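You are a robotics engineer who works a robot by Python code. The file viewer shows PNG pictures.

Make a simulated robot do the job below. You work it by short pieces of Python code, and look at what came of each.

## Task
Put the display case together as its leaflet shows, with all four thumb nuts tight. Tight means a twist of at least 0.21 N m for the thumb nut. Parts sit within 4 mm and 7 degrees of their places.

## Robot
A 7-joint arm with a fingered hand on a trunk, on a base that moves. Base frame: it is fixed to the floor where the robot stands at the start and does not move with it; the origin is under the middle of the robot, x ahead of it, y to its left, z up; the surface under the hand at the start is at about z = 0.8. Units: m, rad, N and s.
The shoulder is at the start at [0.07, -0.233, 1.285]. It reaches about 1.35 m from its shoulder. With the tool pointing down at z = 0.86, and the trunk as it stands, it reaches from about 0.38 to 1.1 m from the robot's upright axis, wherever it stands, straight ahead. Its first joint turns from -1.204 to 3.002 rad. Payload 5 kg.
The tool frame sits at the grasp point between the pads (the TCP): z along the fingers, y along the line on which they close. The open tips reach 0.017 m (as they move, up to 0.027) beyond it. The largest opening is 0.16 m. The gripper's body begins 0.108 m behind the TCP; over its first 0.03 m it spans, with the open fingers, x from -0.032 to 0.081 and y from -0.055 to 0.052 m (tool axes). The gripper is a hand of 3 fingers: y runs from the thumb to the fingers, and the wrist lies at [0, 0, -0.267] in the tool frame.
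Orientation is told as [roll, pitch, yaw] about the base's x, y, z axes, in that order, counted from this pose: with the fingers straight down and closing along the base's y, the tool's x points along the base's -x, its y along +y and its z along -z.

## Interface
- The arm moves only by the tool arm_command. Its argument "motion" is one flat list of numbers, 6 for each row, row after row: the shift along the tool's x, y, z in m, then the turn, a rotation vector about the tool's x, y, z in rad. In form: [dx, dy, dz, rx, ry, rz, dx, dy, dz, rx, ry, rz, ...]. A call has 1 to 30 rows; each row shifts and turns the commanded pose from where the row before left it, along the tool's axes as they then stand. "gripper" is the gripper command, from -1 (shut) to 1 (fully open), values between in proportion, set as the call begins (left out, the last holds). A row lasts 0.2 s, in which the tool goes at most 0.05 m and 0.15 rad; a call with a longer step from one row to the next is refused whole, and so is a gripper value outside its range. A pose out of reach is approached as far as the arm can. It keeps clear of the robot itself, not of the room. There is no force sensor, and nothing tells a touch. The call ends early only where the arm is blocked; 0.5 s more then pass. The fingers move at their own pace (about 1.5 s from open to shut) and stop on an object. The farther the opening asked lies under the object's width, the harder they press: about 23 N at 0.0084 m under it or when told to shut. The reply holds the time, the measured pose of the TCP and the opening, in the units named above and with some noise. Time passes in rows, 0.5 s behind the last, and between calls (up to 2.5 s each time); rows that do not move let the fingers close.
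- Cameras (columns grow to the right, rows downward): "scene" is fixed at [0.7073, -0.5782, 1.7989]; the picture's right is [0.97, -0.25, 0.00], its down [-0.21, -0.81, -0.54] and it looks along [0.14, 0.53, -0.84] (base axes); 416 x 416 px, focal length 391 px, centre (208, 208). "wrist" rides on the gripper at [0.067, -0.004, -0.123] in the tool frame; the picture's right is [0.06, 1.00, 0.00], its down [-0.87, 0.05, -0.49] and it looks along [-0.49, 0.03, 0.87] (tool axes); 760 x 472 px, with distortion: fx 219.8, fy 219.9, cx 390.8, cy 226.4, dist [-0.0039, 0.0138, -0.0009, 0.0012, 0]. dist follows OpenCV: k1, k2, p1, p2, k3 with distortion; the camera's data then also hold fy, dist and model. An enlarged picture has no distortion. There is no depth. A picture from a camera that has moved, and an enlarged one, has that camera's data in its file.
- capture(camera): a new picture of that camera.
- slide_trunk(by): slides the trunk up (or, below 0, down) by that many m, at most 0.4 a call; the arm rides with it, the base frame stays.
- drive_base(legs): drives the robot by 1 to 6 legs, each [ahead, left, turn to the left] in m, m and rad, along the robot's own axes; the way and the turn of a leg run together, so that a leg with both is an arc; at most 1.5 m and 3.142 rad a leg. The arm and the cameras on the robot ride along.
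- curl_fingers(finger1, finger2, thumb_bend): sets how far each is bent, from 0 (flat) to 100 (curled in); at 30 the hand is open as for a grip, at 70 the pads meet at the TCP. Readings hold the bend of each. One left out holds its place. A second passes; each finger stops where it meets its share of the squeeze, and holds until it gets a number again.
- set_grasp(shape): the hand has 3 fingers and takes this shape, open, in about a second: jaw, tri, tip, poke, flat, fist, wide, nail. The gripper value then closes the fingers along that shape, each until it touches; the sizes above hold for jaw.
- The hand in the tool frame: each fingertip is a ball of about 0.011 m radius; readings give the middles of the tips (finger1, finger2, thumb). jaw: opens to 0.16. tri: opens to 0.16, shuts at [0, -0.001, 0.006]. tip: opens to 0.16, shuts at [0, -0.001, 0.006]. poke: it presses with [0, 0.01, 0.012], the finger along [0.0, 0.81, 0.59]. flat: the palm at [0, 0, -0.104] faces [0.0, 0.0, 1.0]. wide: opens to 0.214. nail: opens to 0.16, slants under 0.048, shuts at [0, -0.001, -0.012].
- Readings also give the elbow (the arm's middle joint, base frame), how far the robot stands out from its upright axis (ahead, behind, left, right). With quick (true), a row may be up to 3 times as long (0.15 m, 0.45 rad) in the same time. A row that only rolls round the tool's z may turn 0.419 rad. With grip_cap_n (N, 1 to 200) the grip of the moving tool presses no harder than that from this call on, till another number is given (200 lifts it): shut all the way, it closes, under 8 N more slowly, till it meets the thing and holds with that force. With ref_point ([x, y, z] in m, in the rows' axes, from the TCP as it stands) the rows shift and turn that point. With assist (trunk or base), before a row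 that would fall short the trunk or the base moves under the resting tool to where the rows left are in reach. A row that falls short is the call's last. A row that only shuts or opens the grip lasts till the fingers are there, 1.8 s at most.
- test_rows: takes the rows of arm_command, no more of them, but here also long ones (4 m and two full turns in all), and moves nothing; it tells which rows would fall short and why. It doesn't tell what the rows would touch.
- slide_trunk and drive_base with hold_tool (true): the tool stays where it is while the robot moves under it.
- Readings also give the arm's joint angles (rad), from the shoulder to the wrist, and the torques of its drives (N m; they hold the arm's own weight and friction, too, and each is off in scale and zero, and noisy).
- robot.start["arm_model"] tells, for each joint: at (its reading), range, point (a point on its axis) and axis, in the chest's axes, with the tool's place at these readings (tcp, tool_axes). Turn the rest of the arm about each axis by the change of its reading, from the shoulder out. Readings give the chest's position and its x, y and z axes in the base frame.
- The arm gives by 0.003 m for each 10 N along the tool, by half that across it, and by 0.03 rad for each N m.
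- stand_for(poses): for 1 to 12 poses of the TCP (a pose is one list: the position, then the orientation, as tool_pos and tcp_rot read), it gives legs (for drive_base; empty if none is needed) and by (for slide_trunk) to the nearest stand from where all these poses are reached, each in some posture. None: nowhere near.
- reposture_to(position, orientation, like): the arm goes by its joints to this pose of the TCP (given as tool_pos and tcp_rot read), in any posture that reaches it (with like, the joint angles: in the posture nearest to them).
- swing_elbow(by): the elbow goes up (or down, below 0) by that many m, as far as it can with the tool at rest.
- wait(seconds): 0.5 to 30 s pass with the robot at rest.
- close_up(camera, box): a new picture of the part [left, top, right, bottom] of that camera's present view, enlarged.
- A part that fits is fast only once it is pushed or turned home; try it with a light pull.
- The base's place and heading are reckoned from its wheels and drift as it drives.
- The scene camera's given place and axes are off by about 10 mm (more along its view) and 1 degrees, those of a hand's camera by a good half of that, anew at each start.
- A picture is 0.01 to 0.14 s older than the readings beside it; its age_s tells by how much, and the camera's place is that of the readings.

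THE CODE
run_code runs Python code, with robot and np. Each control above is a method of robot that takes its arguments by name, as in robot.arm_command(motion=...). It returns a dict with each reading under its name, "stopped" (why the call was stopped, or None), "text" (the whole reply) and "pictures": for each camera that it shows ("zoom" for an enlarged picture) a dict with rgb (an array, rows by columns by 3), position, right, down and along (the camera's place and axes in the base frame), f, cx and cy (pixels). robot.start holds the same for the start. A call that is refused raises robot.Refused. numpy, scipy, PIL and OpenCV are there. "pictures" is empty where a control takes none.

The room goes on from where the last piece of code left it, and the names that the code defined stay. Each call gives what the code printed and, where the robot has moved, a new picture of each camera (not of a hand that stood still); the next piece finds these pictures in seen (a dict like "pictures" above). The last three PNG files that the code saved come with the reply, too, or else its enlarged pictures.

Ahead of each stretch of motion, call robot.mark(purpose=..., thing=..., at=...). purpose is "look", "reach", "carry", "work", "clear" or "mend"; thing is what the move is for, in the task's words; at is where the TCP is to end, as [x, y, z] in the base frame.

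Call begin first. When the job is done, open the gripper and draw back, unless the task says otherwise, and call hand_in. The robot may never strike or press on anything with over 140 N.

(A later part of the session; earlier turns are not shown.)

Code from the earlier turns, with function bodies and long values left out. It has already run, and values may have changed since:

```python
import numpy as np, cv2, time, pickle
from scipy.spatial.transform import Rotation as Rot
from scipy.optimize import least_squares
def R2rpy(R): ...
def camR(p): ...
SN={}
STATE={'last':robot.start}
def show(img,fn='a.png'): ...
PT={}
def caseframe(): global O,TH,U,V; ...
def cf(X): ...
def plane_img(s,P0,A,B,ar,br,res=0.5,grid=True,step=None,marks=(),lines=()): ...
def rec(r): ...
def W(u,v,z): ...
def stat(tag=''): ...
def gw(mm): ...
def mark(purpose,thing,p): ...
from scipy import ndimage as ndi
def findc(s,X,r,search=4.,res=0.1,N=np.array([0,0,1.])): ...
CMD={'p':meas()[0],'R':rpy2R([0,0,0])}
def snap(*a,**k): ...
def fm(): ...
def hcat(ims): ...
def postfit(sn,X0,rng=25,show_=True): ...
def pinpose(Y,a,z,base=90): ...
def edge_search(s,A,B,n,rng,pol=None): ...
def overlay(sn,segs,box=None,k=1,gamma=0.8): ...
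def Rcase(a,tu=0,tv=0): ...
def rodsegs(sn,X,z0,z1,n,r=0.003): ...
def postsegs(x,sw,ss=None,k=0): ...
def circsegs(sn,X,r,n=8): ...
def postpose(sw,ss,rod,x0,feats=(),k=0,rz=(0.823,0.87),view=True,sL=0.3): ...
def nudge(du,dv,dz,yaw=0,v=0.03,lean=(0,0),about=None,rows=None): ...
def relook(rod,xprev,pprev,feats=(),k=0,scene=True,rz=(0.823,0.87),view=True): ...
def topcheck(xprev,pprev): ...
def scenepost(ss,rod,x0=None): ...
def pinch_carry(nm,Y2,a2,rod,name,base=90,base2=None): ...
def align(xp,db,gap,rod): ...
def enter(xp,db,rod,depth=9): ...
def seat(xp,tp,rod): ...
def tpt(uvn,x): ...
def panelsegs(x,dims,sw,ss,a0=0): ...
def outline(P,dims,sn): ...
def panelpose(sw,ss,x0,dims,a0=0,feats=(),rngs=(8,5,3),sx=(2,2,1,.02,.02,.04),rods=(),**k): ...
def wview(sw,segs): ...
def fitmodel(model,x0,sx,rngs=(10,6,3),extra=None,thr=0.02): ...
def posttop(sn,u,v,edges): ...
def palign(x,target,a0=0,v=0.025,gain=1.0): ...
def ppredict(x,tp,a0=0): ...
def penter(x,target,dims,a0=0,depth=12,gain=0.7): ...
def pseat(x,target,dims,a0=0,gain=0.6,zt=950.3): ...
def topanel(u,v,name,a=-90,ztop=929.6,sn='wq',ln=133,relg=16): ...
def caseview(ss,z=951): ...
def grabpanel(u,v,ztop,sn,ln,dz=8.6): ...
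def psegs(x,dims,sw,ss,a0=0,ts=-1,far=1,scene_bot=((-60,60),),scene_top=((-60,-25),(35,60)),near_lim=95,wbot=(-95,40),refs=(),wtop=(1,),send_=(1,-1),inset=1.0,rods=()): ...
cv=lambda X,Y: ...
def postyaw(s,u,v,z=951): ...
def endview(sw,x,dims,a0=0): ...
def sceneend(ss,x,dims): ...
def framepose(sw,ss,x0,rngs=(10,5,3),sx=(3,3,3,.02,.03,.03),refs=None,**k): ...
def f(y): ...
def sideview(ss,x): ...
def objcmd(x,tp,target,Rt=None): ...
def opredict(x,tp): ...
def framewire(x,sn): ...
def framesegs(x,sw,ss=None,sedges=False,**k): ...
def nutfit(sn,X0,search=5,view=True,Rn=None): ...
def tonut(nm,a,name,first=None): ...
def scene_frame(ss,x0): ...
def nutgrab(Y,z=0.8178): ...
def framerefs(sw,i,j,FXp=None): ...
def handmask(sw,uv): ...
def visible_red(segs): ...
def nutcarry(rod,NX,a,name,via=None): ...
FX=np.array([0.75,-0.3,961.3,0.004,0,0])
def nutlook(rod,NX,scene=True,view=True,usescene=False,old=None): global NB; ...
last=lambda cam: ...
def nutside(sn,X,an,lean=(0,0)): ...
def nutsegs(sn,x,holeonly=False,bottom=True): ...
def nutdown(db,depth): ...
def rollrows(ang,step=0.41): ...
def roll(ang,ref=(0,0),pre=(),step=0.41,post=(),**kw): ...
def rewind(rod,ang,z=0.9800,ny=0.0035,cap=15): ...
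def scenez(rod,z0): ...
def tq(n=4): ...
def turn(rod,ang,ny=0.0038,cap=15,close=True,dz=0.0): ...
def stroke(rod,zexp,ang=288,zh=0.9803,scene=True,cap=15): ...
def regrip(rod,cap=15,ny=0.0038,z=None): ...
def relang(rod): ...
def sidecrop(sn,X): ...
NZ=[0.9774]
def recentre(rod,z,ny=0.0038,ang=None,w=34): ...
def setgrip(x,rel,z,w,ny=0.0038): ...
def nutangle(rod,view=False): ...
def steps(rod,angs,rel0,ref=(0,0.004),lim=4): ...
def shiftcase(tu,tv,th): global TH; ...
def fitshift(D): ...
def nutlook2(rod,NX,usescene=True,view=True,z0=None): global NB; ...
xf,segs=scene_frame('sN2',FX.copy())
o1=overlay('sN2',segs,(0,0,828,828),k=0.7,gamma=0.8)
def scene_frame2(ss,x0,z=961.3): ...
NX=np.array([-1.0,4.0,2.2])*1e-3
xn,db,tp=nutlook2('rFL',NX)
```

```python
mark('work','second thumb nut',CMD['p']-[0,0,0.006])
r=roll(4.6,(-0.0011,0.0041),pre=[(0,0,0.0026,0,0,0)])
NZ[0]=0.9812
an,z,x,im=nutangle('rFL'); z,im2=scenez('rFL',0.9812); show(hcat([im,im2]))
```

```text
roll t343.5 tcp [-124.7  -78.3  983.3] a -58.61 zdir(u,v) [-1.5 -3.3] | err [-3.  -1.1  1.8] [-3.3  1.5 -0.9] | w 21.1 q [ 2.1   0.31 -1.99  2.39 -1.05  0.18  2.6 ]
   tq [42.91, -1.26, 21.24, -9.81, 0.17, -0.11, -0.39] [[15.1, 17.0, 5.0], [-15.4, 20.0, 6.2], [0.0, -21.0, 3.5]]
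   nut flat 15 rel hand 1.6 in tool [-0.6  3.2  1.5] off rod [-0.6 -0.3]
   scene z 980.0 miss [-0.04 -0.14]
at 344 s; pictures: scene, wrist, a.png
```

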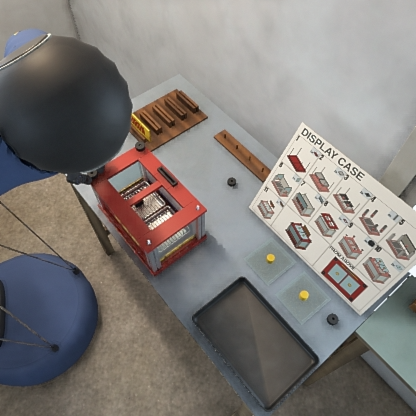

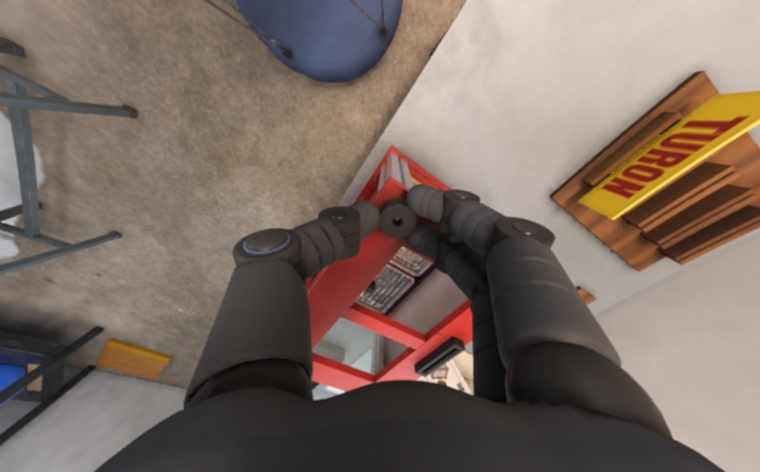

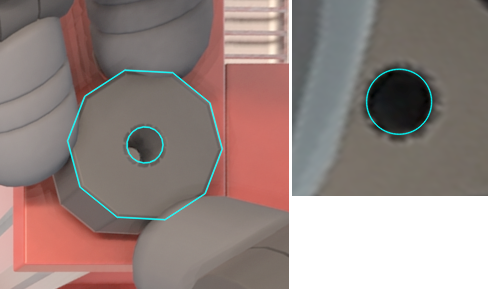

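```python
rewind('rFL',np.radians(288),z=0.9803,ny=0.0038)
NZ[0]=0.9803
an,z,x,im=nutangle('rFL'); z,im2=scenez('rFL',0.980); show(hcat([im,im2]))
```

```text
roll t348.4 tcp [-128.1  -77.8  981.8] a -130.75 zdir(u,v) [0.5 2.2] | err [-3.3 -1.   2.7] [ 2.2 -0.5 -3.2] | w 40.5 q [ 2.2   0.25 -2.1   2.39 -0.9   0.18 -2.41]
   tq [39.39, -0.74, 16.7, -10.06, -0.19, -0.22, -0.26] [[15.4, 31.1, 7.6], [-15.1, 30.5, 5.4], [0.4, -30.8, 4.1]]
   nut flat 14 rel hand 0.8 in tool [-0.   4.5  1.5] off rod [0.5 0.6]
   scene z 980.0 miss [-0.03 -0.14]
at 348 s; pictures: scene, wrist, a.png
```

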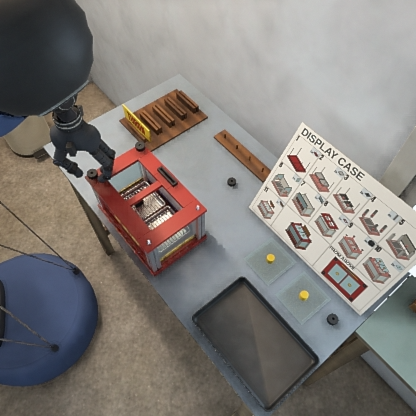

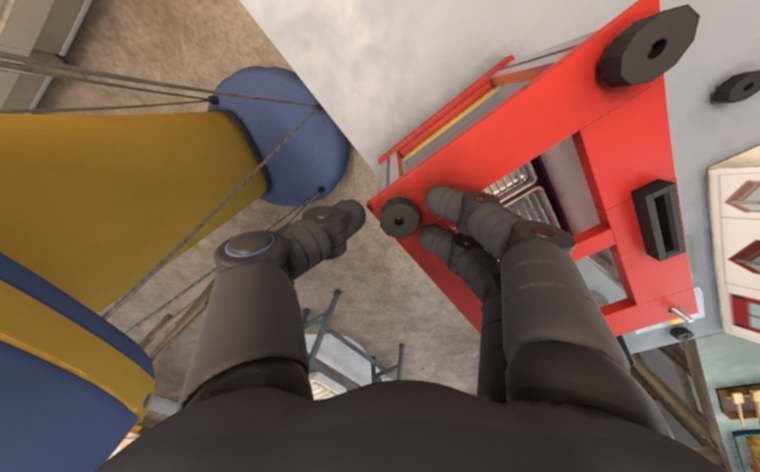

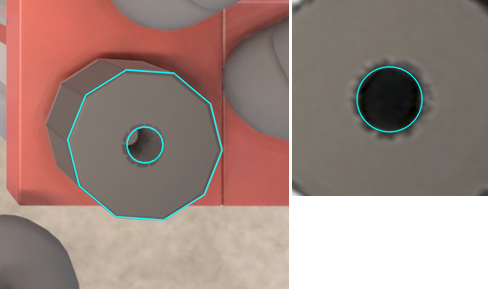

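```python
def stroke2(rod,zexp,ang=288,zh=0.9803,cap=15,scene=True,back=None):
    NZ[0]=zexp; p,R=fm()
    turn(rod,np.radians(ang),cap=cap,dz=float(np.clip(p[2]-zh,-0.001,0.002))*0.8); an,z,x,im2=nutangle(rod)
    tqv=STATE['last']['joint torques'][6]
    if tqv>-0.08: print('torque up',tqv); return None,im2
    rewind(rod,np.radians(back or ang),z=zh,ny=0.0038,cap=cap)
    if scene: z,im=scenez(rod,zexp); return z,hcat([im,im2])
    return z,im2
z,im1=stroke2('rFL',0.9795)
if z is not None and z>0.9785:
    z,im2=stroke2('rFL',0.9787,zh=0.9800); show(hcat([im1,im2]))
else: show(im1)
```

```text
roll t352.6 tcp [-123.5  -77.9  978.7] a -58.95 zdir(u,v) [2.4 3.8] | err [-3.2 -0.7  0.8] [ 3.8 -2.4 -6.9] | w 17.5 q [ 2.09  0.3  -1.98  2.39 -1.06  0.16  2.6 ]
   tq [41.28, -0.5, 20.4, -8.15, -0.08, -0.28, -0.55] [[15.1, 18.7, 5.6], [-15.2, 17.9, 6.0], [0.2, -19.9, 3.9]]
   nut flat -12 rel hand 11.0 in tool [ 0.1  3.6 -0.2] off rod [-0.   0.1]
roll t357.4 tcp [-127.9  -77.   981.3] a -130.75 zdir(u,v) [ 1.5 -1.3] | err [-3.1  0.1  2.4] [-1.3 -1.5 -3.2] | w 40.4 q [ 2.2   0.25 -2.1   2.39 -0.9   0.18 -2.41]
   tq [38.96, 1.3, 17.97, -10.4, -0.44, -0.29, -0.28] [[15.5, 30.7, 6.5], [-15.4, 30.9, 6.5], [-0.5, -31.6, 5.0]]
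   scene z 979.4 miss [-0.04 -0.15]
roll t361.7 tcp [-122.8  -78.2  978.6] a -59.07 zdir(u,v) [-2.7 -5.1] | err [-2.7 -0.8  1. ] [-5.2  2.7 -8.9] | w 17.4 q [ 2.09  0.31 -1.98  2.38 -1.06  0.17  2.6 ]
   tq [41.01, -3.1, 23.89, -11.15, 1.47, -0.65, -0.36] [[14.9, 20.4, 5.9], [-14.6, 20.4, 5.7], [-0.1, -18.1, 4.4]]
   nut flat 3 rel hand -9.8 in tool [1.2 4.7 0.3] off rod [-1.1 -0.2]
roll t366.4 tcp [-127.9  -77.   981.5] a -130.40 zdir(u,v) [-0.8  0.6] | err [-2.9 -0.3  2.9] [0.6 0.8 2.8] | w 41.7 q [ 2.2   0.25 -2.1   2.39 -0.9   0.18 -2.42]
   tq [41.14, 0.82, 18.19, -8.72, -0.41, -0.32, -0.04] [[14.9, 29.6, 6.1], [-15.0, 30.5, 7.0], [0.0, -32.4, 3.5]]
   scene z 978.5 miss [-0.04 -0.15]
at 366 s; pictures: scene, wrist, a.png
```

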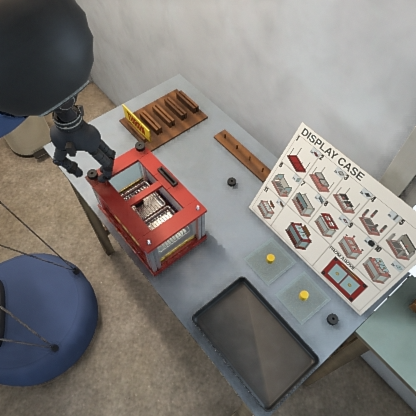

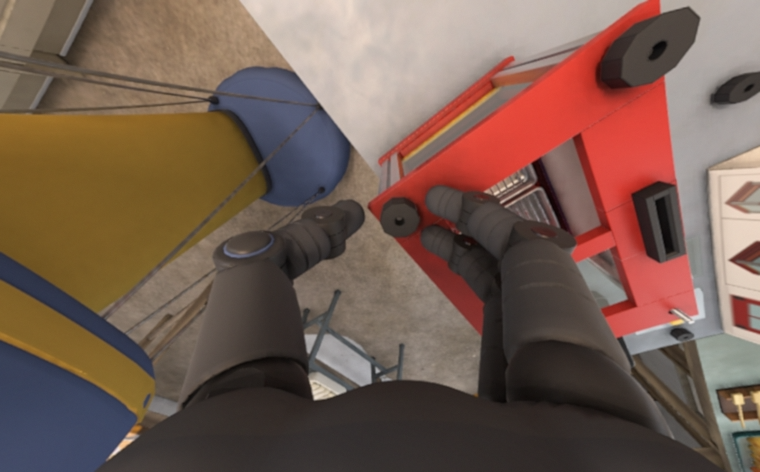

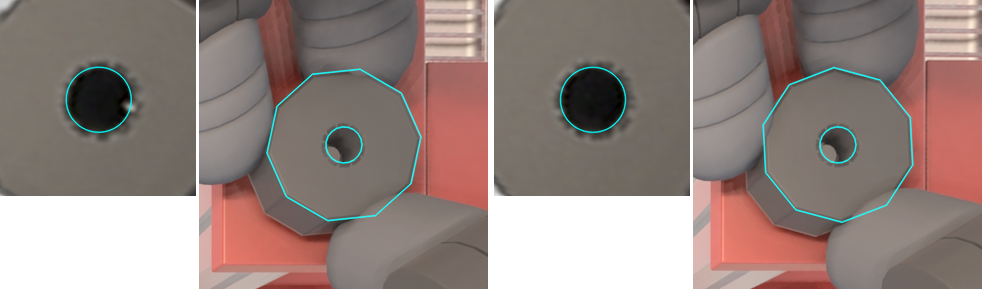

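```python
z,im1=stroke2('rFL',0.9779,zh=0.9803)
an,zz,x,im=nutangle('rFL')
show(hcat([im1,im]))
```

```text
roll t370.5 tcp [-123.8  -78.3  979.1] a -58.84 zdir(u,v) [-4.1 -4.8] | err [-3.4 -1.1  1.6] [-4.8  4.1 -4.9] | w 19.3 q [ 2.09  0.31 -1.99  2.38 -1.05  0.17  2.59]
   tq [42.82, -0.66, 19.53, -11.63, -1.05, -1.22, -0.46] [[14.6, 16.7, 6.5], [-14.8, 19.9, 5.9], [-0.4, -19.7, 4.4]]
   nut flat 17 rel hand 3.8 in tool [-0.9  3.7  1.7] off rod [0.7 0. ]
roll t375.4 tcp [-127.   -78.   980.3] a -130.69 zdir(u,v) [-0.1  1.4] | err [-2.3 -1.6  2.1] [ 1.4  0.1 -2.2] | w 41.4 q [ 2.2   0.25 -2.1   2.39 -0.91  0.18 -2.41]
   tq [40.17, 0.41, 18.48, -9.19, -0.27, -0.22, -0.44] [[15.7, 31.5, 5.1], [-15.2, 31.2, 6.0], [0.3, -31.5, 5.2]]
   scene z 977.6 miss [-0.02 -0.09]
   nut flat 15 rel hand 1.7 in tool [0.2 5.1 2.6] off rod [1.  0.8]
at 375 s; pictures: scene, wrist, a.png
```

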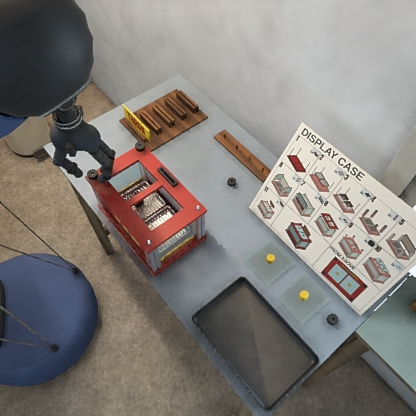

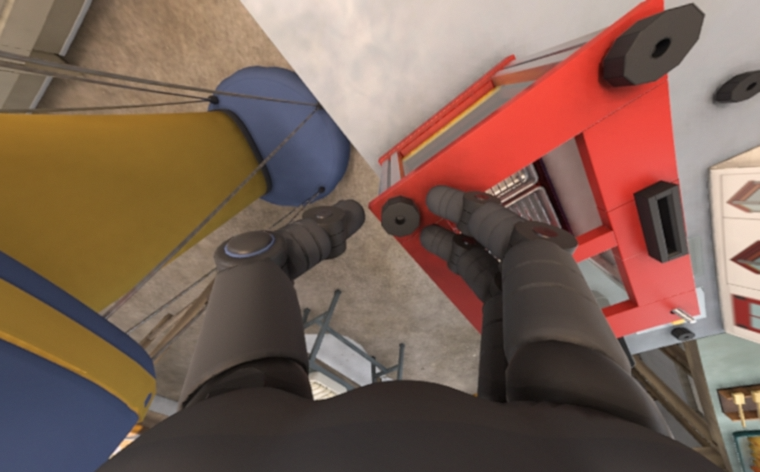

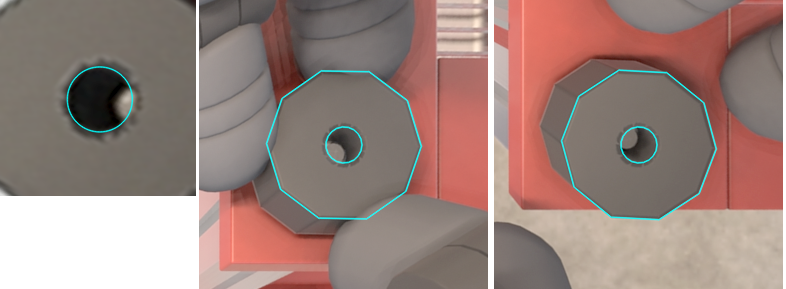

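```python
def firmgrip(x,rel,z,w=13.5,ny=0.0040):
    p,R=fm(); ang=-np.radians(rel); rp=np.array([0,ny,0.])
    pre=[(x[0],x[1]-ny,p[2]-z,0,0,ang)]+[(0,)*6]*3
    return pre
p,R=fm()
pre=firmgrip(np.array([0.0001,0.0049]),1.7,0.9798)
r=roll(2.6,(0,0.004),pre=pre,gripper=gw(13.5),grip_cap_n=200)
NZ[0]=0.9775
rel,im=relang('rFL'); show(im)
```

```text
roll t378.2 tcp [-123.6  -71.2  979.9] a 81.82 zdir(u,v) [ 5.5 -3.8] | err [-2.6 -2.5  2.4] [-3.8 -5.5 -6.1] | w 19.6 q [ 2.14  0.28 -2.05  2.37 -0.98  0.18  0.14]
   tq [42.63, 0.87, 24.91, -14.23, 1.39, -1.96, -0.24] [[15.4, 18.2, 5.2], [-14.9, 21.4, 5.7], [0.3, -18.4, 3.9]]
   nut flat 14 rel hand 4.3 in tool [-1.1  5.   2.4] off rod [-0.2 -0.8]
at 378 s; pictures: scene, wrist, a.png
```

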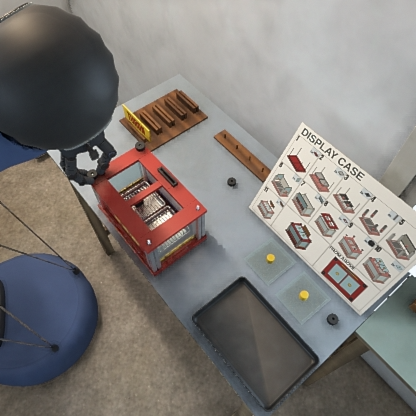

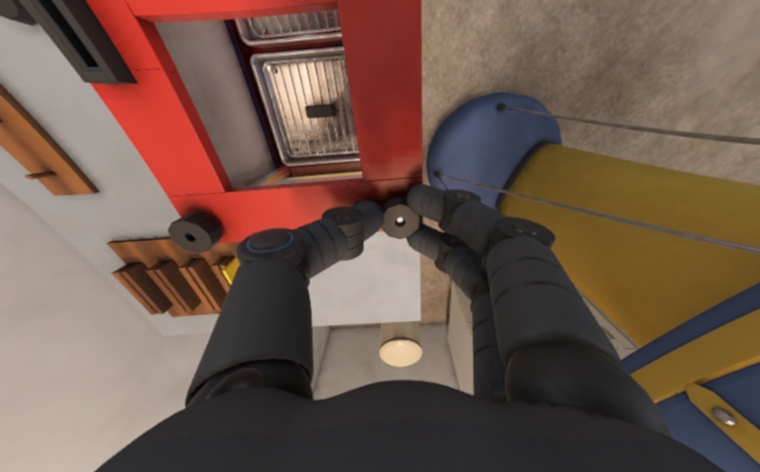

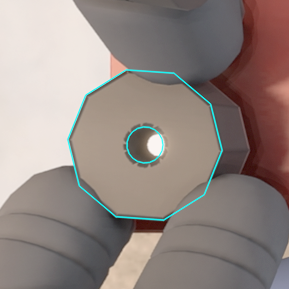

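```python
def step(rod,a,ref=(-0.0006,0.0043),pre=()):
    an0=LASTN.get('an'); a0=np.degrees(R2rpy(fm()[1])[2]-TH)
    r=roll(a,ref,pre=pre); an,z,x,im=nutangle(rod); a1=np.degrees(R2rpy(fm()[1])[2]-TH)
    dh=(a0-a1)%360; slip=((an-an0)+dh+8)%36-8; LASTN['an']=an
    print('   hand turned %.1f, slip %.1f, j7 %.2f'%(dh,slip,r['joint torques'][6])); return slip,r['joint torques'][6],im
LASTN={'an':14}
z,im0=scenez('rFL',0.9772)
slip,t7,im=step('rFL',0.75,pre=[(0,0,0.0009,0,0,0)]); ims=[im0,im]
if slip<5 and t7<-0.1:
    slip,t7,im=step('rFL',0.6); ims.append(im)
show(hcat(ims))
```

```text
scene z 977.1 miss [-0.05 -0.2 ]
roll t379.8 tcp [-121.2  -73.3  978.8] a 38.91 zdir(u,v) [-2.5 -3.3] | err [-2.7 -2.6  2.2] [-3.3  2.5 -5.1] | w 19.6 q [ 2.12  0.3  -2.03  2.37 -1.01  0.18  0.88]
   tq [41.47, -2.54, 21.38, -15.85, 0.27, -2.09, -0.6] [[15.4, 18.2, 5.2], [-15.0, 20.3, 6.4], [0.3, -18.4, 3.9]]
   nut flat 8 rel hand 5.1 in tool [-0.5  4.6  1.8] off rod [-0.1 -0.5]
   hand turned 42.9, slip 0.9, j7 -0.60
roll t381.0 tcp [-120.6  -75.   978.9] a 4.64 zdir(u,v) [-2.7 -4.2] | err [-2.7 -1.9  2.3] [-4.2  2.7 -3.1] | w 19.6 q [ 2.11  0.3  -2.01  2.38 -1.02  0.18  1.48]
   tq [42.77, 0.5, 21.97, -16.72, -0.2, -2.53, -0.46] [[15.4, 18.2, 5.2], [-15.0, 20.3, 6.4], [0.3, -18.4, 3.9]]
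   nut flat 8 rel hand 3.4 in tool [-0.2  4.4  1.4] off rod [ 0.4 -0.5]
   hand turned 34.3, slip -1.7, j7 -0.46
at 381 s; pictures: scene, wrist, a.png
```

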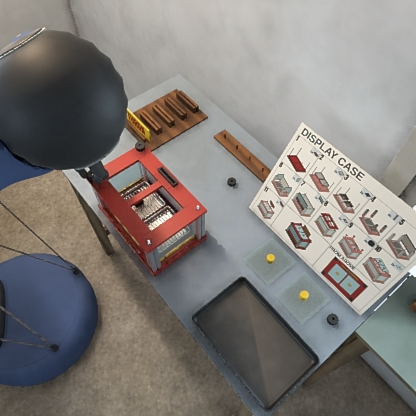

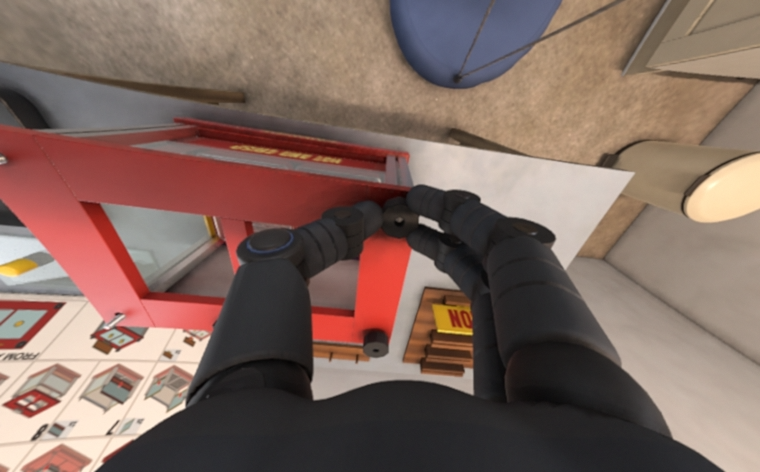

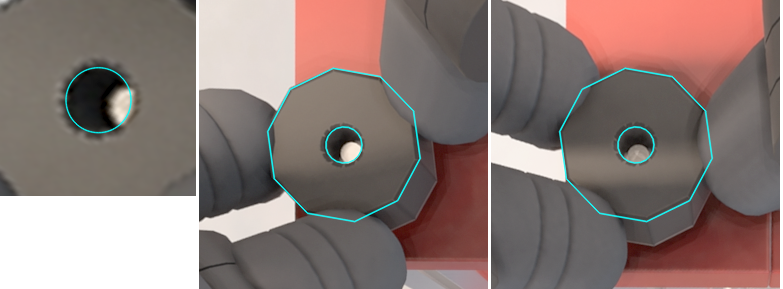

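```python
slip,t7,im=step('rFL',0.6); ims=[im]
if slip<5 and t7<-0.1:
    slip,t7,im=step('rFL',0.55); ims.append(im)
show(hcat(ims))
```

```text
roll t382.1 tcp [-123.3  -78.   978.9] a -29.79 zdir(u,v) [ 0.4 -1.4] | err [-4.5 -2.5  2.3] [-1.4 -0.4 -4.1] | w 19.5 q [ 2.1   0.3  -2.    2.38 -1.04  0.17  2.09]
   tq [42.44, -1.15, 17.64, -12.6, -1.09, -1.48, -0.31] [[15.0, 16.7, 4.5], [-15.0, 20.3, 6.4], [0.3, -18.4, 3.9]]
   nut flat 11 rel hand 4.9 in tool [-0.3  4.3  1.3] off rod [-1.  -0.4]
   hand turned 34.5, slip 1.5, j7 -0.31
roll t383.3 tcp [-124.3  -77.9  979.3] a -61.42 zdir(u,v) [-4.5 -0.2] | err [-3.6 -0.9  2.7] [-0.2  4.5 -6.1] | w 19.6 q [ 2.08  0.31 -1.98  2.39 -1.06  0.17  2.64]
   tq [43.5, 0.53, 20.62, -12.62, -1.42, -1.54, -0.33] [[15.0, 16.7, 4.5], [-15.0, 20.3, 6.4], [0.3, -18.4, 3.9]]
   nut flat 17 rel hand 6.4 in tool [-0.9  4.1  2. ] off rod [0.3 0.7]
   hand turned 31.5, slip 1.5, j7 -0.33
at 383 s; pictures: scene, wrist, a.png
```

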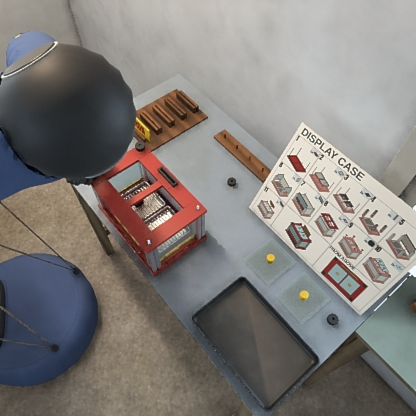

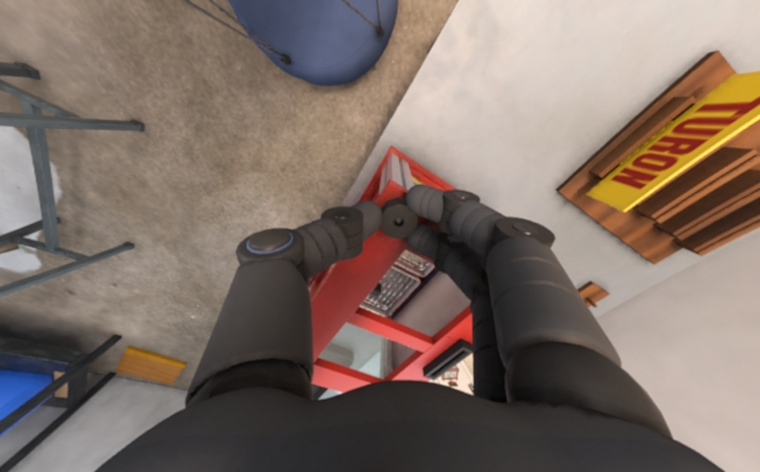

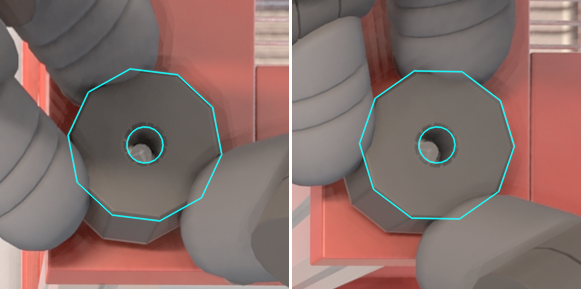

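```python
rewind('rFL',np.radians(186.4),z=0.9795,ny=0.0040,cap=200)
NZ[0]=0.977
an,zz,x,im=nutangle('rFL'); z,im2=scenez('rFL',0.9767); show(hcat([im,im2]))
```

```text
roll t387.2 tcp [-127.1  -70.3  979.3] a 125.48 zdir(u,v) [-2.3  3.3] | err [-2.7  0.   2.7] [3.3 2.3 2.6] | w 40.4 q [ 2.15  0.27 -2.06  2.37 -0.96  0.18 -0.62]
   tq [39.98, 0.04, 16.96, -9.23, -0.03, 0.12, -0.34] [[15.1, 31.4, 6.2], [-15.3, 31.4, 6.9], [0.0, -31.7, 4.9]]
   nut flat -12 rel hand 6.5 in tool [-0.4  5.3  3.2] off rod [ 1.  -0.2]
   scene z 976.7 miss [-0.01 -0.04]
at 387 s; pictures: scene, wrist, a.png
```

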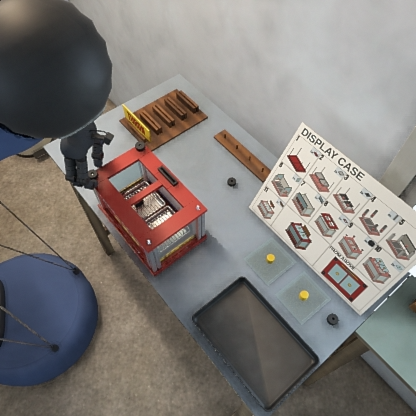

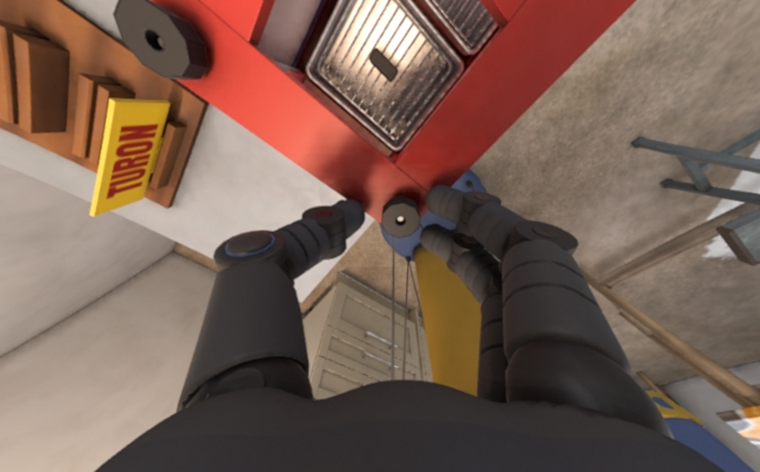

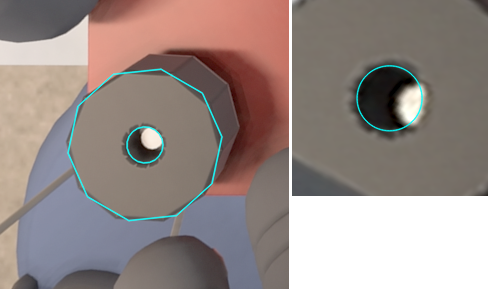

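```python
_nutfit_old=nutfit
def nutfit(sn,X0,search=5,view=True,Rn=13.25):
    s=SN[sn]; Y,im,q,d=findc(s,X0,3.25,search)
    I=plane_img(s,Y,U,V,(-22,22),(-22,22),0.1,grid=False); g=cv2.GaussianBlur(np.log(I.astype(np.float32)+12),(0,0),1.5)
    gx=cv2.Sobel(g,cv2.CV_32F,1,0); gy=-cv2.Sobel(g,cv2.CV_32F,0,1); t=np.linspace(-3.5,3.5,9); best=(0,)
    offs=np.array([(i,j) for i in np.arange(-0.8,0.81,0.2) for j in np.arange(-0.8,0.81,0.2)])
    for ap in (Rn-0.2,Rn,Rn+0.2):
      for a in np.arange(-18,18,1.0):
        an=np.radians(a+36*np.arange(10)); n=np.c_[np.cos(an),np.sin(an)]; tt=np.c_[-n[:,1],n[:,0]]
        P=(ap*n[:,None]+t[None,:,None]*tt[:,None])[None]+offs[:,None,None,:]; co=[220-P[...,1]*10,220+P[...,0]*10]
        m=sum((ndi.map_coordinates(gx[...,c],co,order=1)*n[None,:,:1]+ndi.map_coordinates(gy[...,c],co,order=1)*n[None,:,1:])**2 for c in range(3))
        S=(m**0.25).sum((1,2)); k=S.argmax()
        if S[k]>best[0]: best=(S[k],a,ap,offs[k])
    _,a,ap,o=best; Y=Y+(o[0]*U+o[1]*V)*1e-3; an=np.radians(a+18+36*np.arange(11)); rr=ap/np.cos(np.pi/10)
    im=plane_img(s,Y,U,V,(-26,26),(-26,26),0.18,grid=False,lines=[list(zip(rr*np.cos(an),rr*np.sin(an))),[(3.25*np.cos(k),3.25*np.sin(k)) for k in np.linspace(0,6.29,20)]])
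    return Y,a,ap,np.uint8(255*(im/255.)**0.6)
an,zz,x,im=nutangle('rFL'); show(im)
```

```text
nut flat 15 rel hand -2.5 in tool [-1.   5.1  3.2] off rod [ 0.4 -0.4]
at 387 s; pictures: a.png
```

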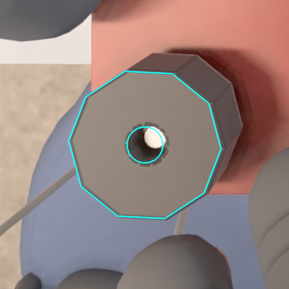

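```python
p,R=fm(); print(p[2])
pre=[(-0.0006,0.0007,0.0007,0,0,np.radians(2.5))]+[(0,)*6]*3
r=roll(0.6,(-0.0004,0.0043),pre=pre,gripper=gw(13.5),grip_cap_n=200)
an,zz,x,im=nutangle('rFL'); LASTN['an']=an; ims=[im]
rel=(an-np.degrees(R2rpy(fm()[1])[2]-TH)+18)%36-18; t7=r['joint torques'][6]
if abs(rel)<7 and t7<-0.1:
    slip,t7,im=step('rFL',0.6); ims.append(im)
    if slip<5 and t7<-0.1:
        slip,t7,im=step('rFL',0.6); ims.append(im)
show(hcat(ims))
```

```text
0.9802432684997966
roll t389.2 tcp [-124.5  -71.2  979.1] a 88.52 zdir(u,v) [2.  0.9] | err [-2.7 -0.5  3.2] [ 0.9 -2.   1.2] | w 19.2 q [ 2.15  0.28 -2.05  2.37 -0.98  0.18  0.02]
   tq [38.99, -1.42, 17.84, -9.7, -0.42, -0.32, -0.42] [[15.4, 20.0, 6.0], [-15.7, 19.5, 6.2], [-0.7, -18.2, 3.9]]
   nut flat 17 rel hand 0.4 in tool [0.5 4.2 1.9] off rod [ 0.7 -0.4]
roll t390.3 tcp [-122.9  -71.9  980.3] a 54.32 zdir(u,v) [-1.5  4.8] | err [-3.3 -0.1  4.4] [4.8 1.5 4.2] | w 19.0 q [ 2.13  0.29 -2.04  2.38 -1.    0.17  0.62]
   tq [38.55, 0.27, 15.01, -7.49, -0.39, 0.76, -0.18] [[15.4, 20.0, 6.0], [-15.7, 19.5, 6.2], [0.2, -20.4, 3.8]]
   nut flat -17 rel hand 0.7 in tool [-0.   4.   2.6] off rod [-0.2 -0.3]
   hand turned 34.3, slip 0.3, j7 -0.18
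roll t391.5 tcp [-120.8  -74.2  978.9] a 20.00 zdir(u,v) [1.5 4.8] | err [-2.5 -0.1  3. ] [ 4.8 -1.5  5.2] | w 19.5 q [ 2.12  0.3  -2.02  2.38 -1.02  0.17  1.22]
   tq [38.15, -1.54, 16.59, -8.34, -0.33, 1.25, -0.13] [[14.7, 19.1, 4.8], [-15.7, 19.5, 6.2], [0.2, -20.4, 3.8]]
   nut flat -13 rel hand 3.0 in tool [0.3 4.1 1.8] off rod [ 0.6 -0.6]
   hand turned 34.2, slip 2.2, j7 -0.13
at 391 s; pictures: scene, wrist, a.png
```

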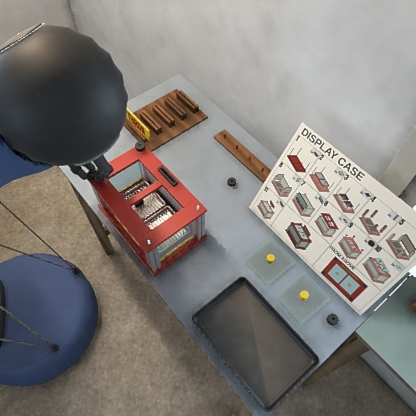

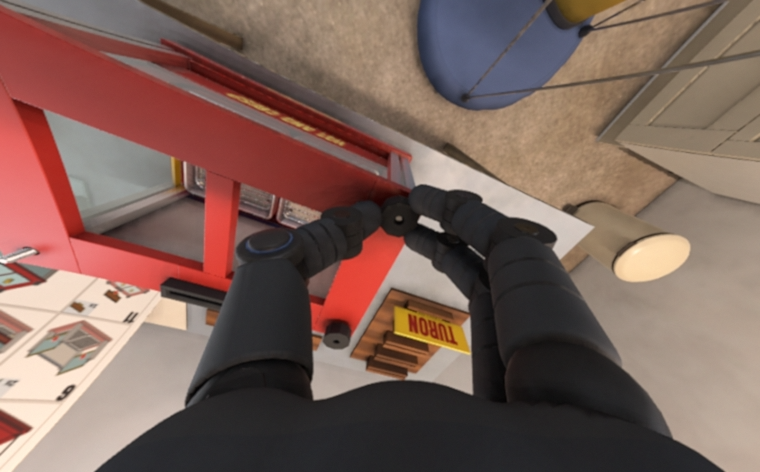

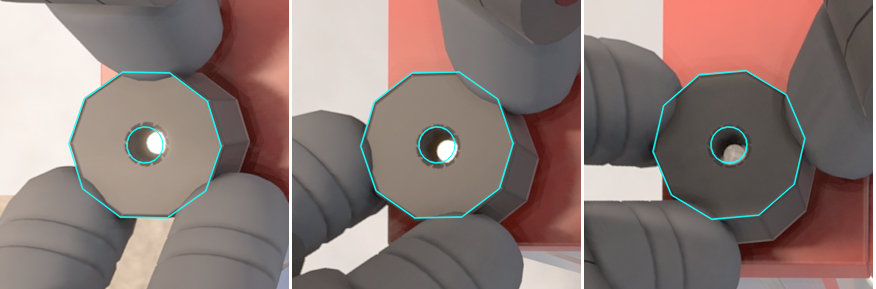

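```python
slip,t7,im=step('rFL',0.5); ims=[im]
if slip<5 and t7<-0.05:
    slip,t7,im=step('rFL',0.45); ims.append(im)
show(hcat(ims))
```

```text
roll t392.6 tcp [-122.1  -75.3  978.4] a -8.59 zdir(u,v) [-1.5  3.3] | err [-3.6  0.9  2.5] [3.3 1.5 6.2] | w 19.4 q [ 2.1   0.3  -2.    2.38 -1.03  0.16  1.72]
   tq [39.46, -1.76, 17.02, -9.98, -0.83, 0.05, -0.08] [[15.7, 17.7, 5.1], [-14.7, 19.9, 5.5], [-0.1, -18.6, 3.8]]
   nut flat 3 rel hand 11.7 in tool [-0.8  4.2  1.4] off rod [-0.7  0.4]
   hand turned 28.7, slip 8.7, j7 -0.08
at 393 s; pictures: scene, wrist, a.png
```

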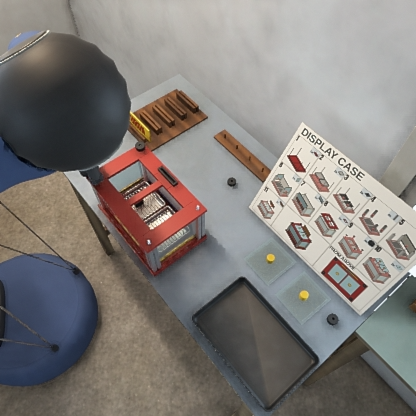

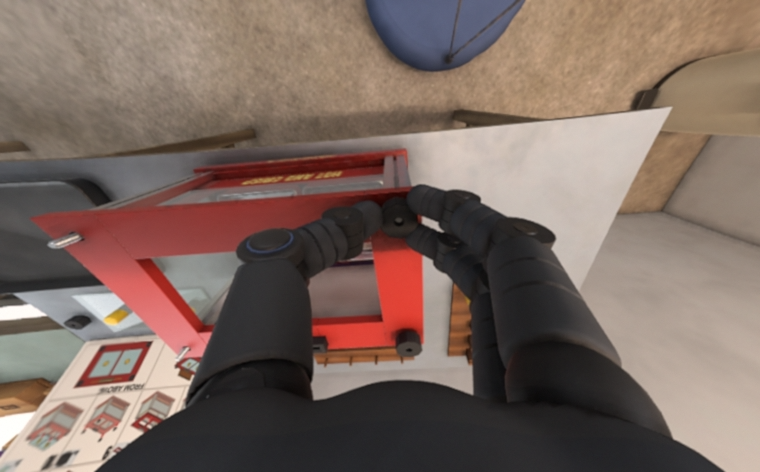

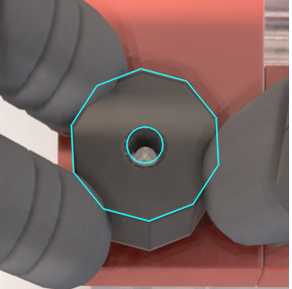

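```python
slip,t7,im=step('rFL',0.36); show(im)
```

```text
roll t393.6 tcp [-123.1  -77.4  978.9] a -29.45 zdir(u,v) [-0.8  2.7] | err [-3.9  0.3  3. ] [2.7 0.8 2.2] | w 19.6 q [ 2.1   0.31 -2.    2.39 -1.04  0.16  2.08]
   tq [38.74, -0.12, 15.32, -9.77, -1.59, -0.14, -0.04] [[15.7, 17.7, 5.1], [-14.7, 19.9, 5.5], [-0.1, -18.6, 3.8]]
   nut flat -13 rel hand 16.5 in tool [-1.1  4.1  2. ] off rod [ 0.1 -0.2]
   hand turned 20.8, slip 4.8, j7 -0.04
at 394 s; pictures: scene, wrist, a.png
```

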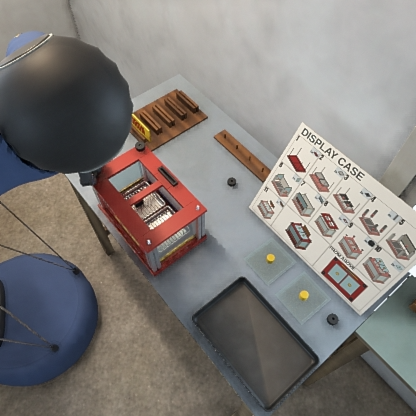

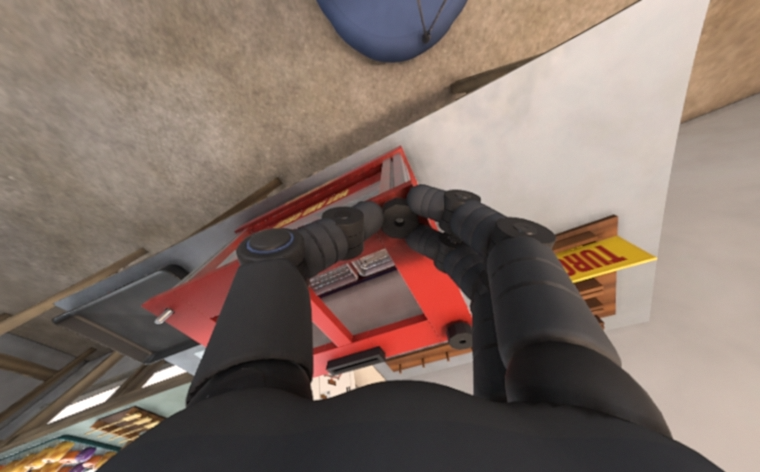

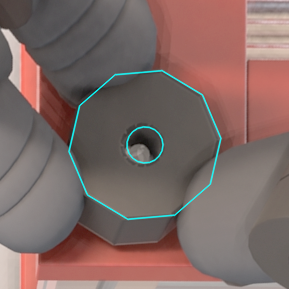

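```python
slip,t7,im=step('rFL',0.52); show(im)
```

```text
roll t395.0 tcp [-124.5  -78.3  978.2] a -59.30 zdir(u,v) [-4.6 -3.9] | err [-3.6  0.7  2.3] [-3.9  4.7  1.2] | w 18.9 q [ 2.09  0.31 -1.99  2.39 -1.05  0.17  2.6 ]
   tq [38.45, -1.17, 16.82, -8.32, -0.93, 0.35, 0.14] [[15.4, 16.7, 4.4], [-14.7, 19.9, 5.5], [-0.1, -18.6, 3.8]]
   nut flat 0 rel hand -12.8 in tool [-1.5  4.3  1.7] off rod [0.3 0.4]
   hand turned 29.7, slip 6.7, j7 0.14
at 395 s; pictures: scene, wrist, a.png
```

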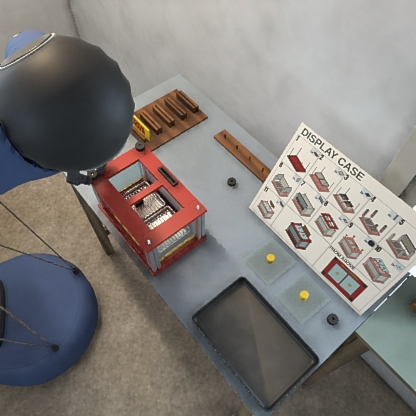

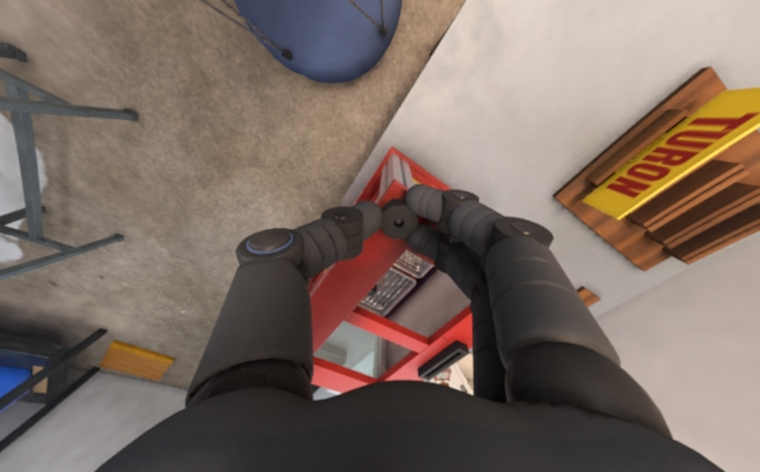

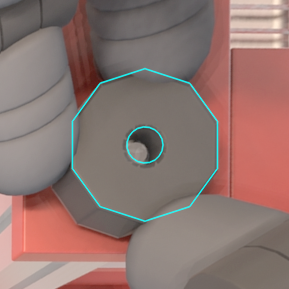

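```python
KW=np.array([[219.8,0,390.8],[0,219.9,226.4],[0,0,1]]); DW=np.array([-0.0039,0.0138,-0.0009,0.0012,0])
def wpic(n=3):
    ps=[robot.capture(camera='wrist')['pictures']['wrist'] for i in range(n)]
    return np.mean([p['rgb'] for p in ps],0).astype(np.uint8),ps[-1]
def springback(A,B):
    (a,pa),(b,pb)=A,B; ga=cv2.cvtColor(a,cv2.COLOR_RGB2GRAY); gb=cv2.cvtColor(b,cv2.COLOR_RGB2GRAY)
    m=np.full(ga.shape,255,np.uint8); cv2.fillPoly(m,[np.array([(160,410),(200,215),(340,180),(420,165),(590,205),(700,440),(760,472),(70,472)])],0); m[:8]=0;m[:,:8]=0;m[:,-8:]=0
    p0=cv2.goodFeaturesToTrack(ga,400,0.01,8,mask=m); p1,st,er=cv2.calcOpticalFlowPyrLK(ga,gb,p0,None,winSize=(21,21),maxLevel=2)
    k=st.ravel()==1; f=lambda p:np.c_[cv2.undistortPoints(p[k],KW,DW).reshape(-1,2),np.ones(k.sum())]
    Rc=camR(pa); d0=f(p0)@Rc.T; d1=f(p1)@Rc.T; d0/=np.linalg.norm(d0,axis=1)[:,None]; d1/=np.linalg.norm(d1,axis=1)[:,None]
    c=np.array(pa['position'])
    # depth guess: frame top, table or floor
    iv=np.zeros(len(d0))
    for i,d in enumerate(d0):
        if d[2]>-0.05: iv[i]=0.3; continue
        X=cf(c+d*(0.9613-c[2])/d[2])*1e3; Y=cf(c+d*(0.8-c[2])/d[2])*1e3
        z=0.9613 if abs(X[0])<142 and abs(X[1])<92 else 0.8 if (-480<Y[0]<620 and -110<Y[1]<450) else 0.
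        iv[i]=d[2]/(z-c[2])
    def res(x):
        q=d0-iv[:,None]*x[3:]; q=Rot.from_rotvec(-x[:3]).apply(q); q/=np.linalg.norm(q,axis=1)[:,None]; return ((q-d1)*1e3).ravel()
    s=least_squares(res,np.zeros(6),loss='cauchy',f_scale=0.5,x_scale=1e-3); x=s.x
    print('   hand turned (mrad, u v z)',np.round([x[:3]@U*1e3,x[:3]@V*1e3,x[2]*1e3],1),'shift',np.round([x[3:]@U*1e3,x[3:]@V*1e3,x[5]*1e3],1),'n',len(d0),'med res %.2f'%np.median(np.abs(s.fun)),'=> twist %.2f N m'%(-x[2]/0.03)); return x
def letgo(name,w=38):
    A=wpic(); t0=STATE['last']['joint torques'][6]; mark('clear',name,CMD['p'])
    r=rec(robot.arm_command(motion=[0.]*6,gripper=gw(w),grip_cap_n=200)); stat('open'); print('   j7',t0,'->',r['joint torques'][6])
    B=wpic(); springback(A,B); return A,B
A,B=letgo('second thumb nut')
NZ[0]=0.9765
an,zz,x,im=nutangle('rFL'); show(im)
```

```text
open t396.5 tcp [-124.6  -79.6  977.5] a -59.64 zdir(u,v) [-3.1 -0.7] | err [-3.7 -0.6  1.6] [-0.7  3.1 -4.8] | w 40.0 q [ 2.09  0.31 -1.99  2.39 -1.05  0.17  2.62]
   j7 0.14 -> -0.37
   hand turned (mrad, u v z) [-1.8  0.  -8.7] shift [ 0.3 -0.2  0.1] n 400 med res 0.13 => twist 0.29 N m
   nut flat 0 rel hand -12.3 in tool [-1.4  5.6  1.6] off rod [-0.4  0.5]
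at 396 s; pictures: scene, wrist, a.png
```

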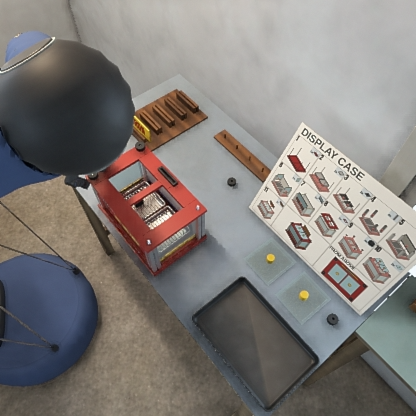

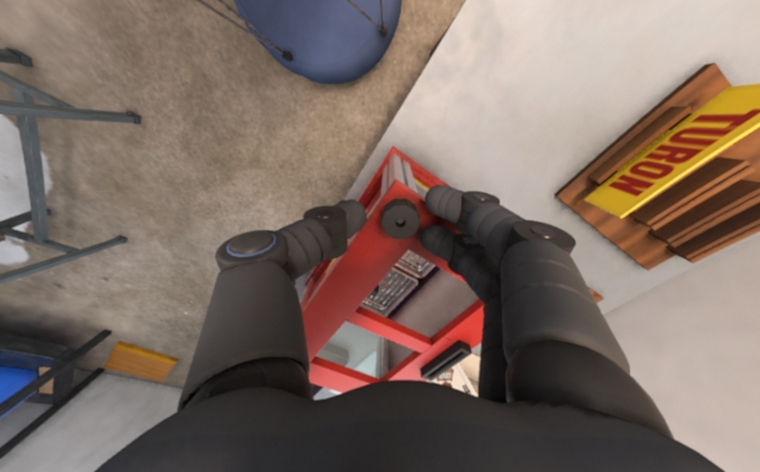

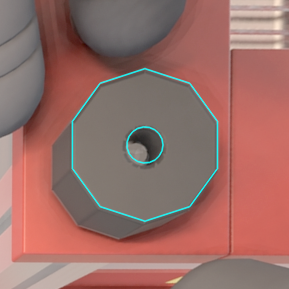

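```python
Yn=tonut('n3',87,'third thumb nut')
snap('sN3','scene',(80,140,218,278))
D={nm:np.array(findc('sN3',PT[nm],2.25,4)[3]) for nm in ['rFR','rBR']}; print(D)
```

```text
t401.9 tcp [ 45.5 275.7 850.2] a 86.86 zdir(u,v) [ 1.9 -1.1] | err [-1.5 -0.2  0.9] [-1.1 -1.9 -2.4] | w 37.9 q [ 1.83  0.17 -2.21  1.41 -1.02  0.34 -0.71]
[ 44.4 273.  816. ] 15.0 in tool [-0.7  2.8 34.6]
{'rFR': array([ 0.0334, -0.0824]), 'rBR': array([-0.0098,  0.0749])}
at 402 s; pictures: scene, wrist, a.png
```

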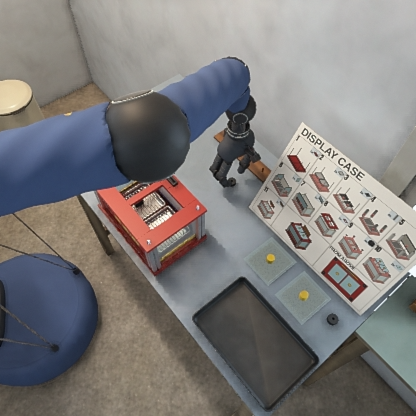

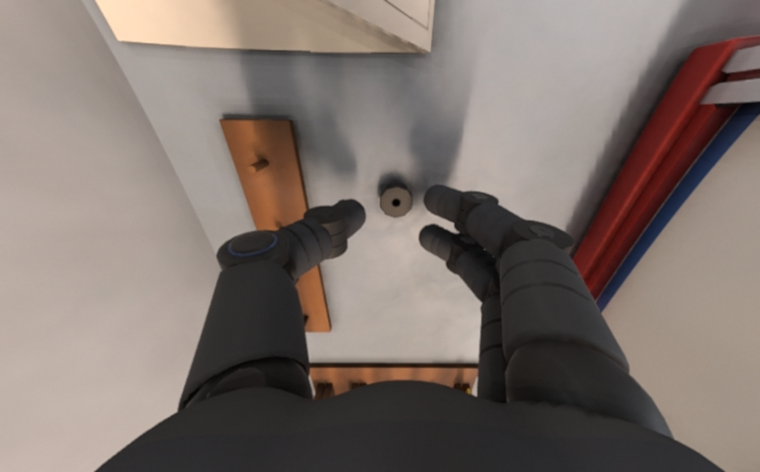

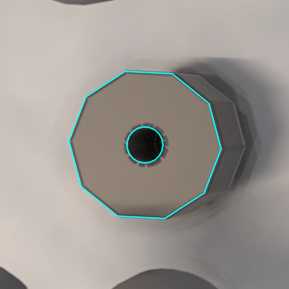

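```python
NX=nutgrab(Yn); print(STATE['last']['fingertips'])
```

```text
t403.0 tcp [ 44.6 275.4 818.7] a 86.81 zdir(u,v) [ 3.  -0.2] | err [-1.7 -0.3  2.3] [-0.2 -3.  -3.4] | w 37.7 q [ 1.79  0.16 -2.22  1.4  -1.    0.31 -0.71]
grip t404.4 tcp [ 43.9 275.9 818.3] a 86.81 zdir(u,v) [ 3.  -0.2] | err [-2.4  0.1  1.9] [-0.2 -3.  -3.4] | w 19.8 q [ 1.79  0.16 -2.22  1.39 -1.    0.31 -0.71]
  tips [[15.6, 20.5, 5.9], [-15.2, 16.8, 4.4], [-0.5, -19.9, 4.0]] [65.0, 67.0, 65.0]
[ 43.2 271.4 816. ] -18.0 in tool [-0.5  4.2  2.7]
[[0.0156, 0.0205, 0.0059], [-0.0152, 0.0168, 0.0044], [-0.0005, -0.0199, 0.004]]
at 404 s; pictures: scene, wrist, a.png
```

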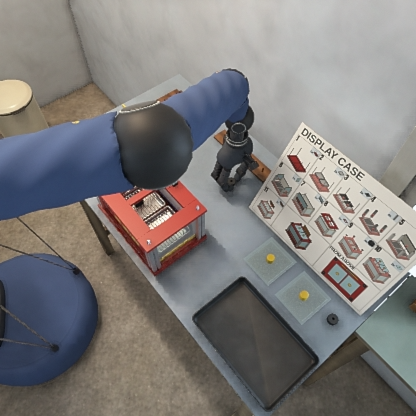

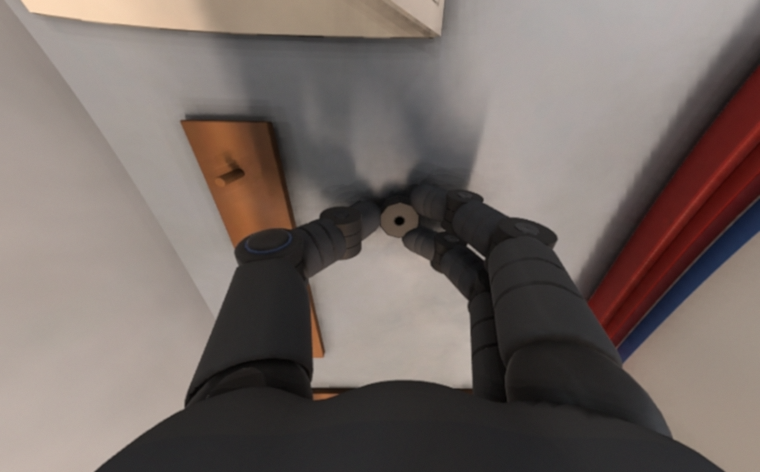

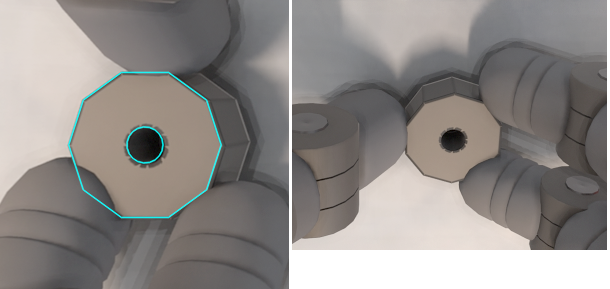

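```python
nutcarry('rBR',NX,185,'third thumb nut')
xn,db,tp=nutlook2('rBR',NX,usescene=False)
print('nut in tool',np.round(tp[1].T@(W(*xn[:3])-tp[0])*1e3,1))
```

```text
t408.3 tcp [120.1  75.2 999.3] a -175.21 zdir(u,v) [-0.5 -6.1] | err [-3.2 -0.   1.1] [-6.1  0.5 -3.6] | w 17.6 q [ 2.14  0.53 -2.21  1.95 -1.09  0.33 -2.33]
[[0.0146, 0.0193, 0.0056], [-0.0152, 0.0168, 0.0044], [-0.0001, -0.0197, 0.0047]]
nut top [124.53  72.29 997.1 ] flat 8.1 lean [12. -9.] sd [17.  9.] d [-0.5  1.4  0.1 -1.   0.  -1.2] | bottom-rod [-0.68 -2.56  8.35] nref 16
nut in tool [-0.9  4.3  3.2]
at 408 s; pictures: scene, wrist, a.png
```

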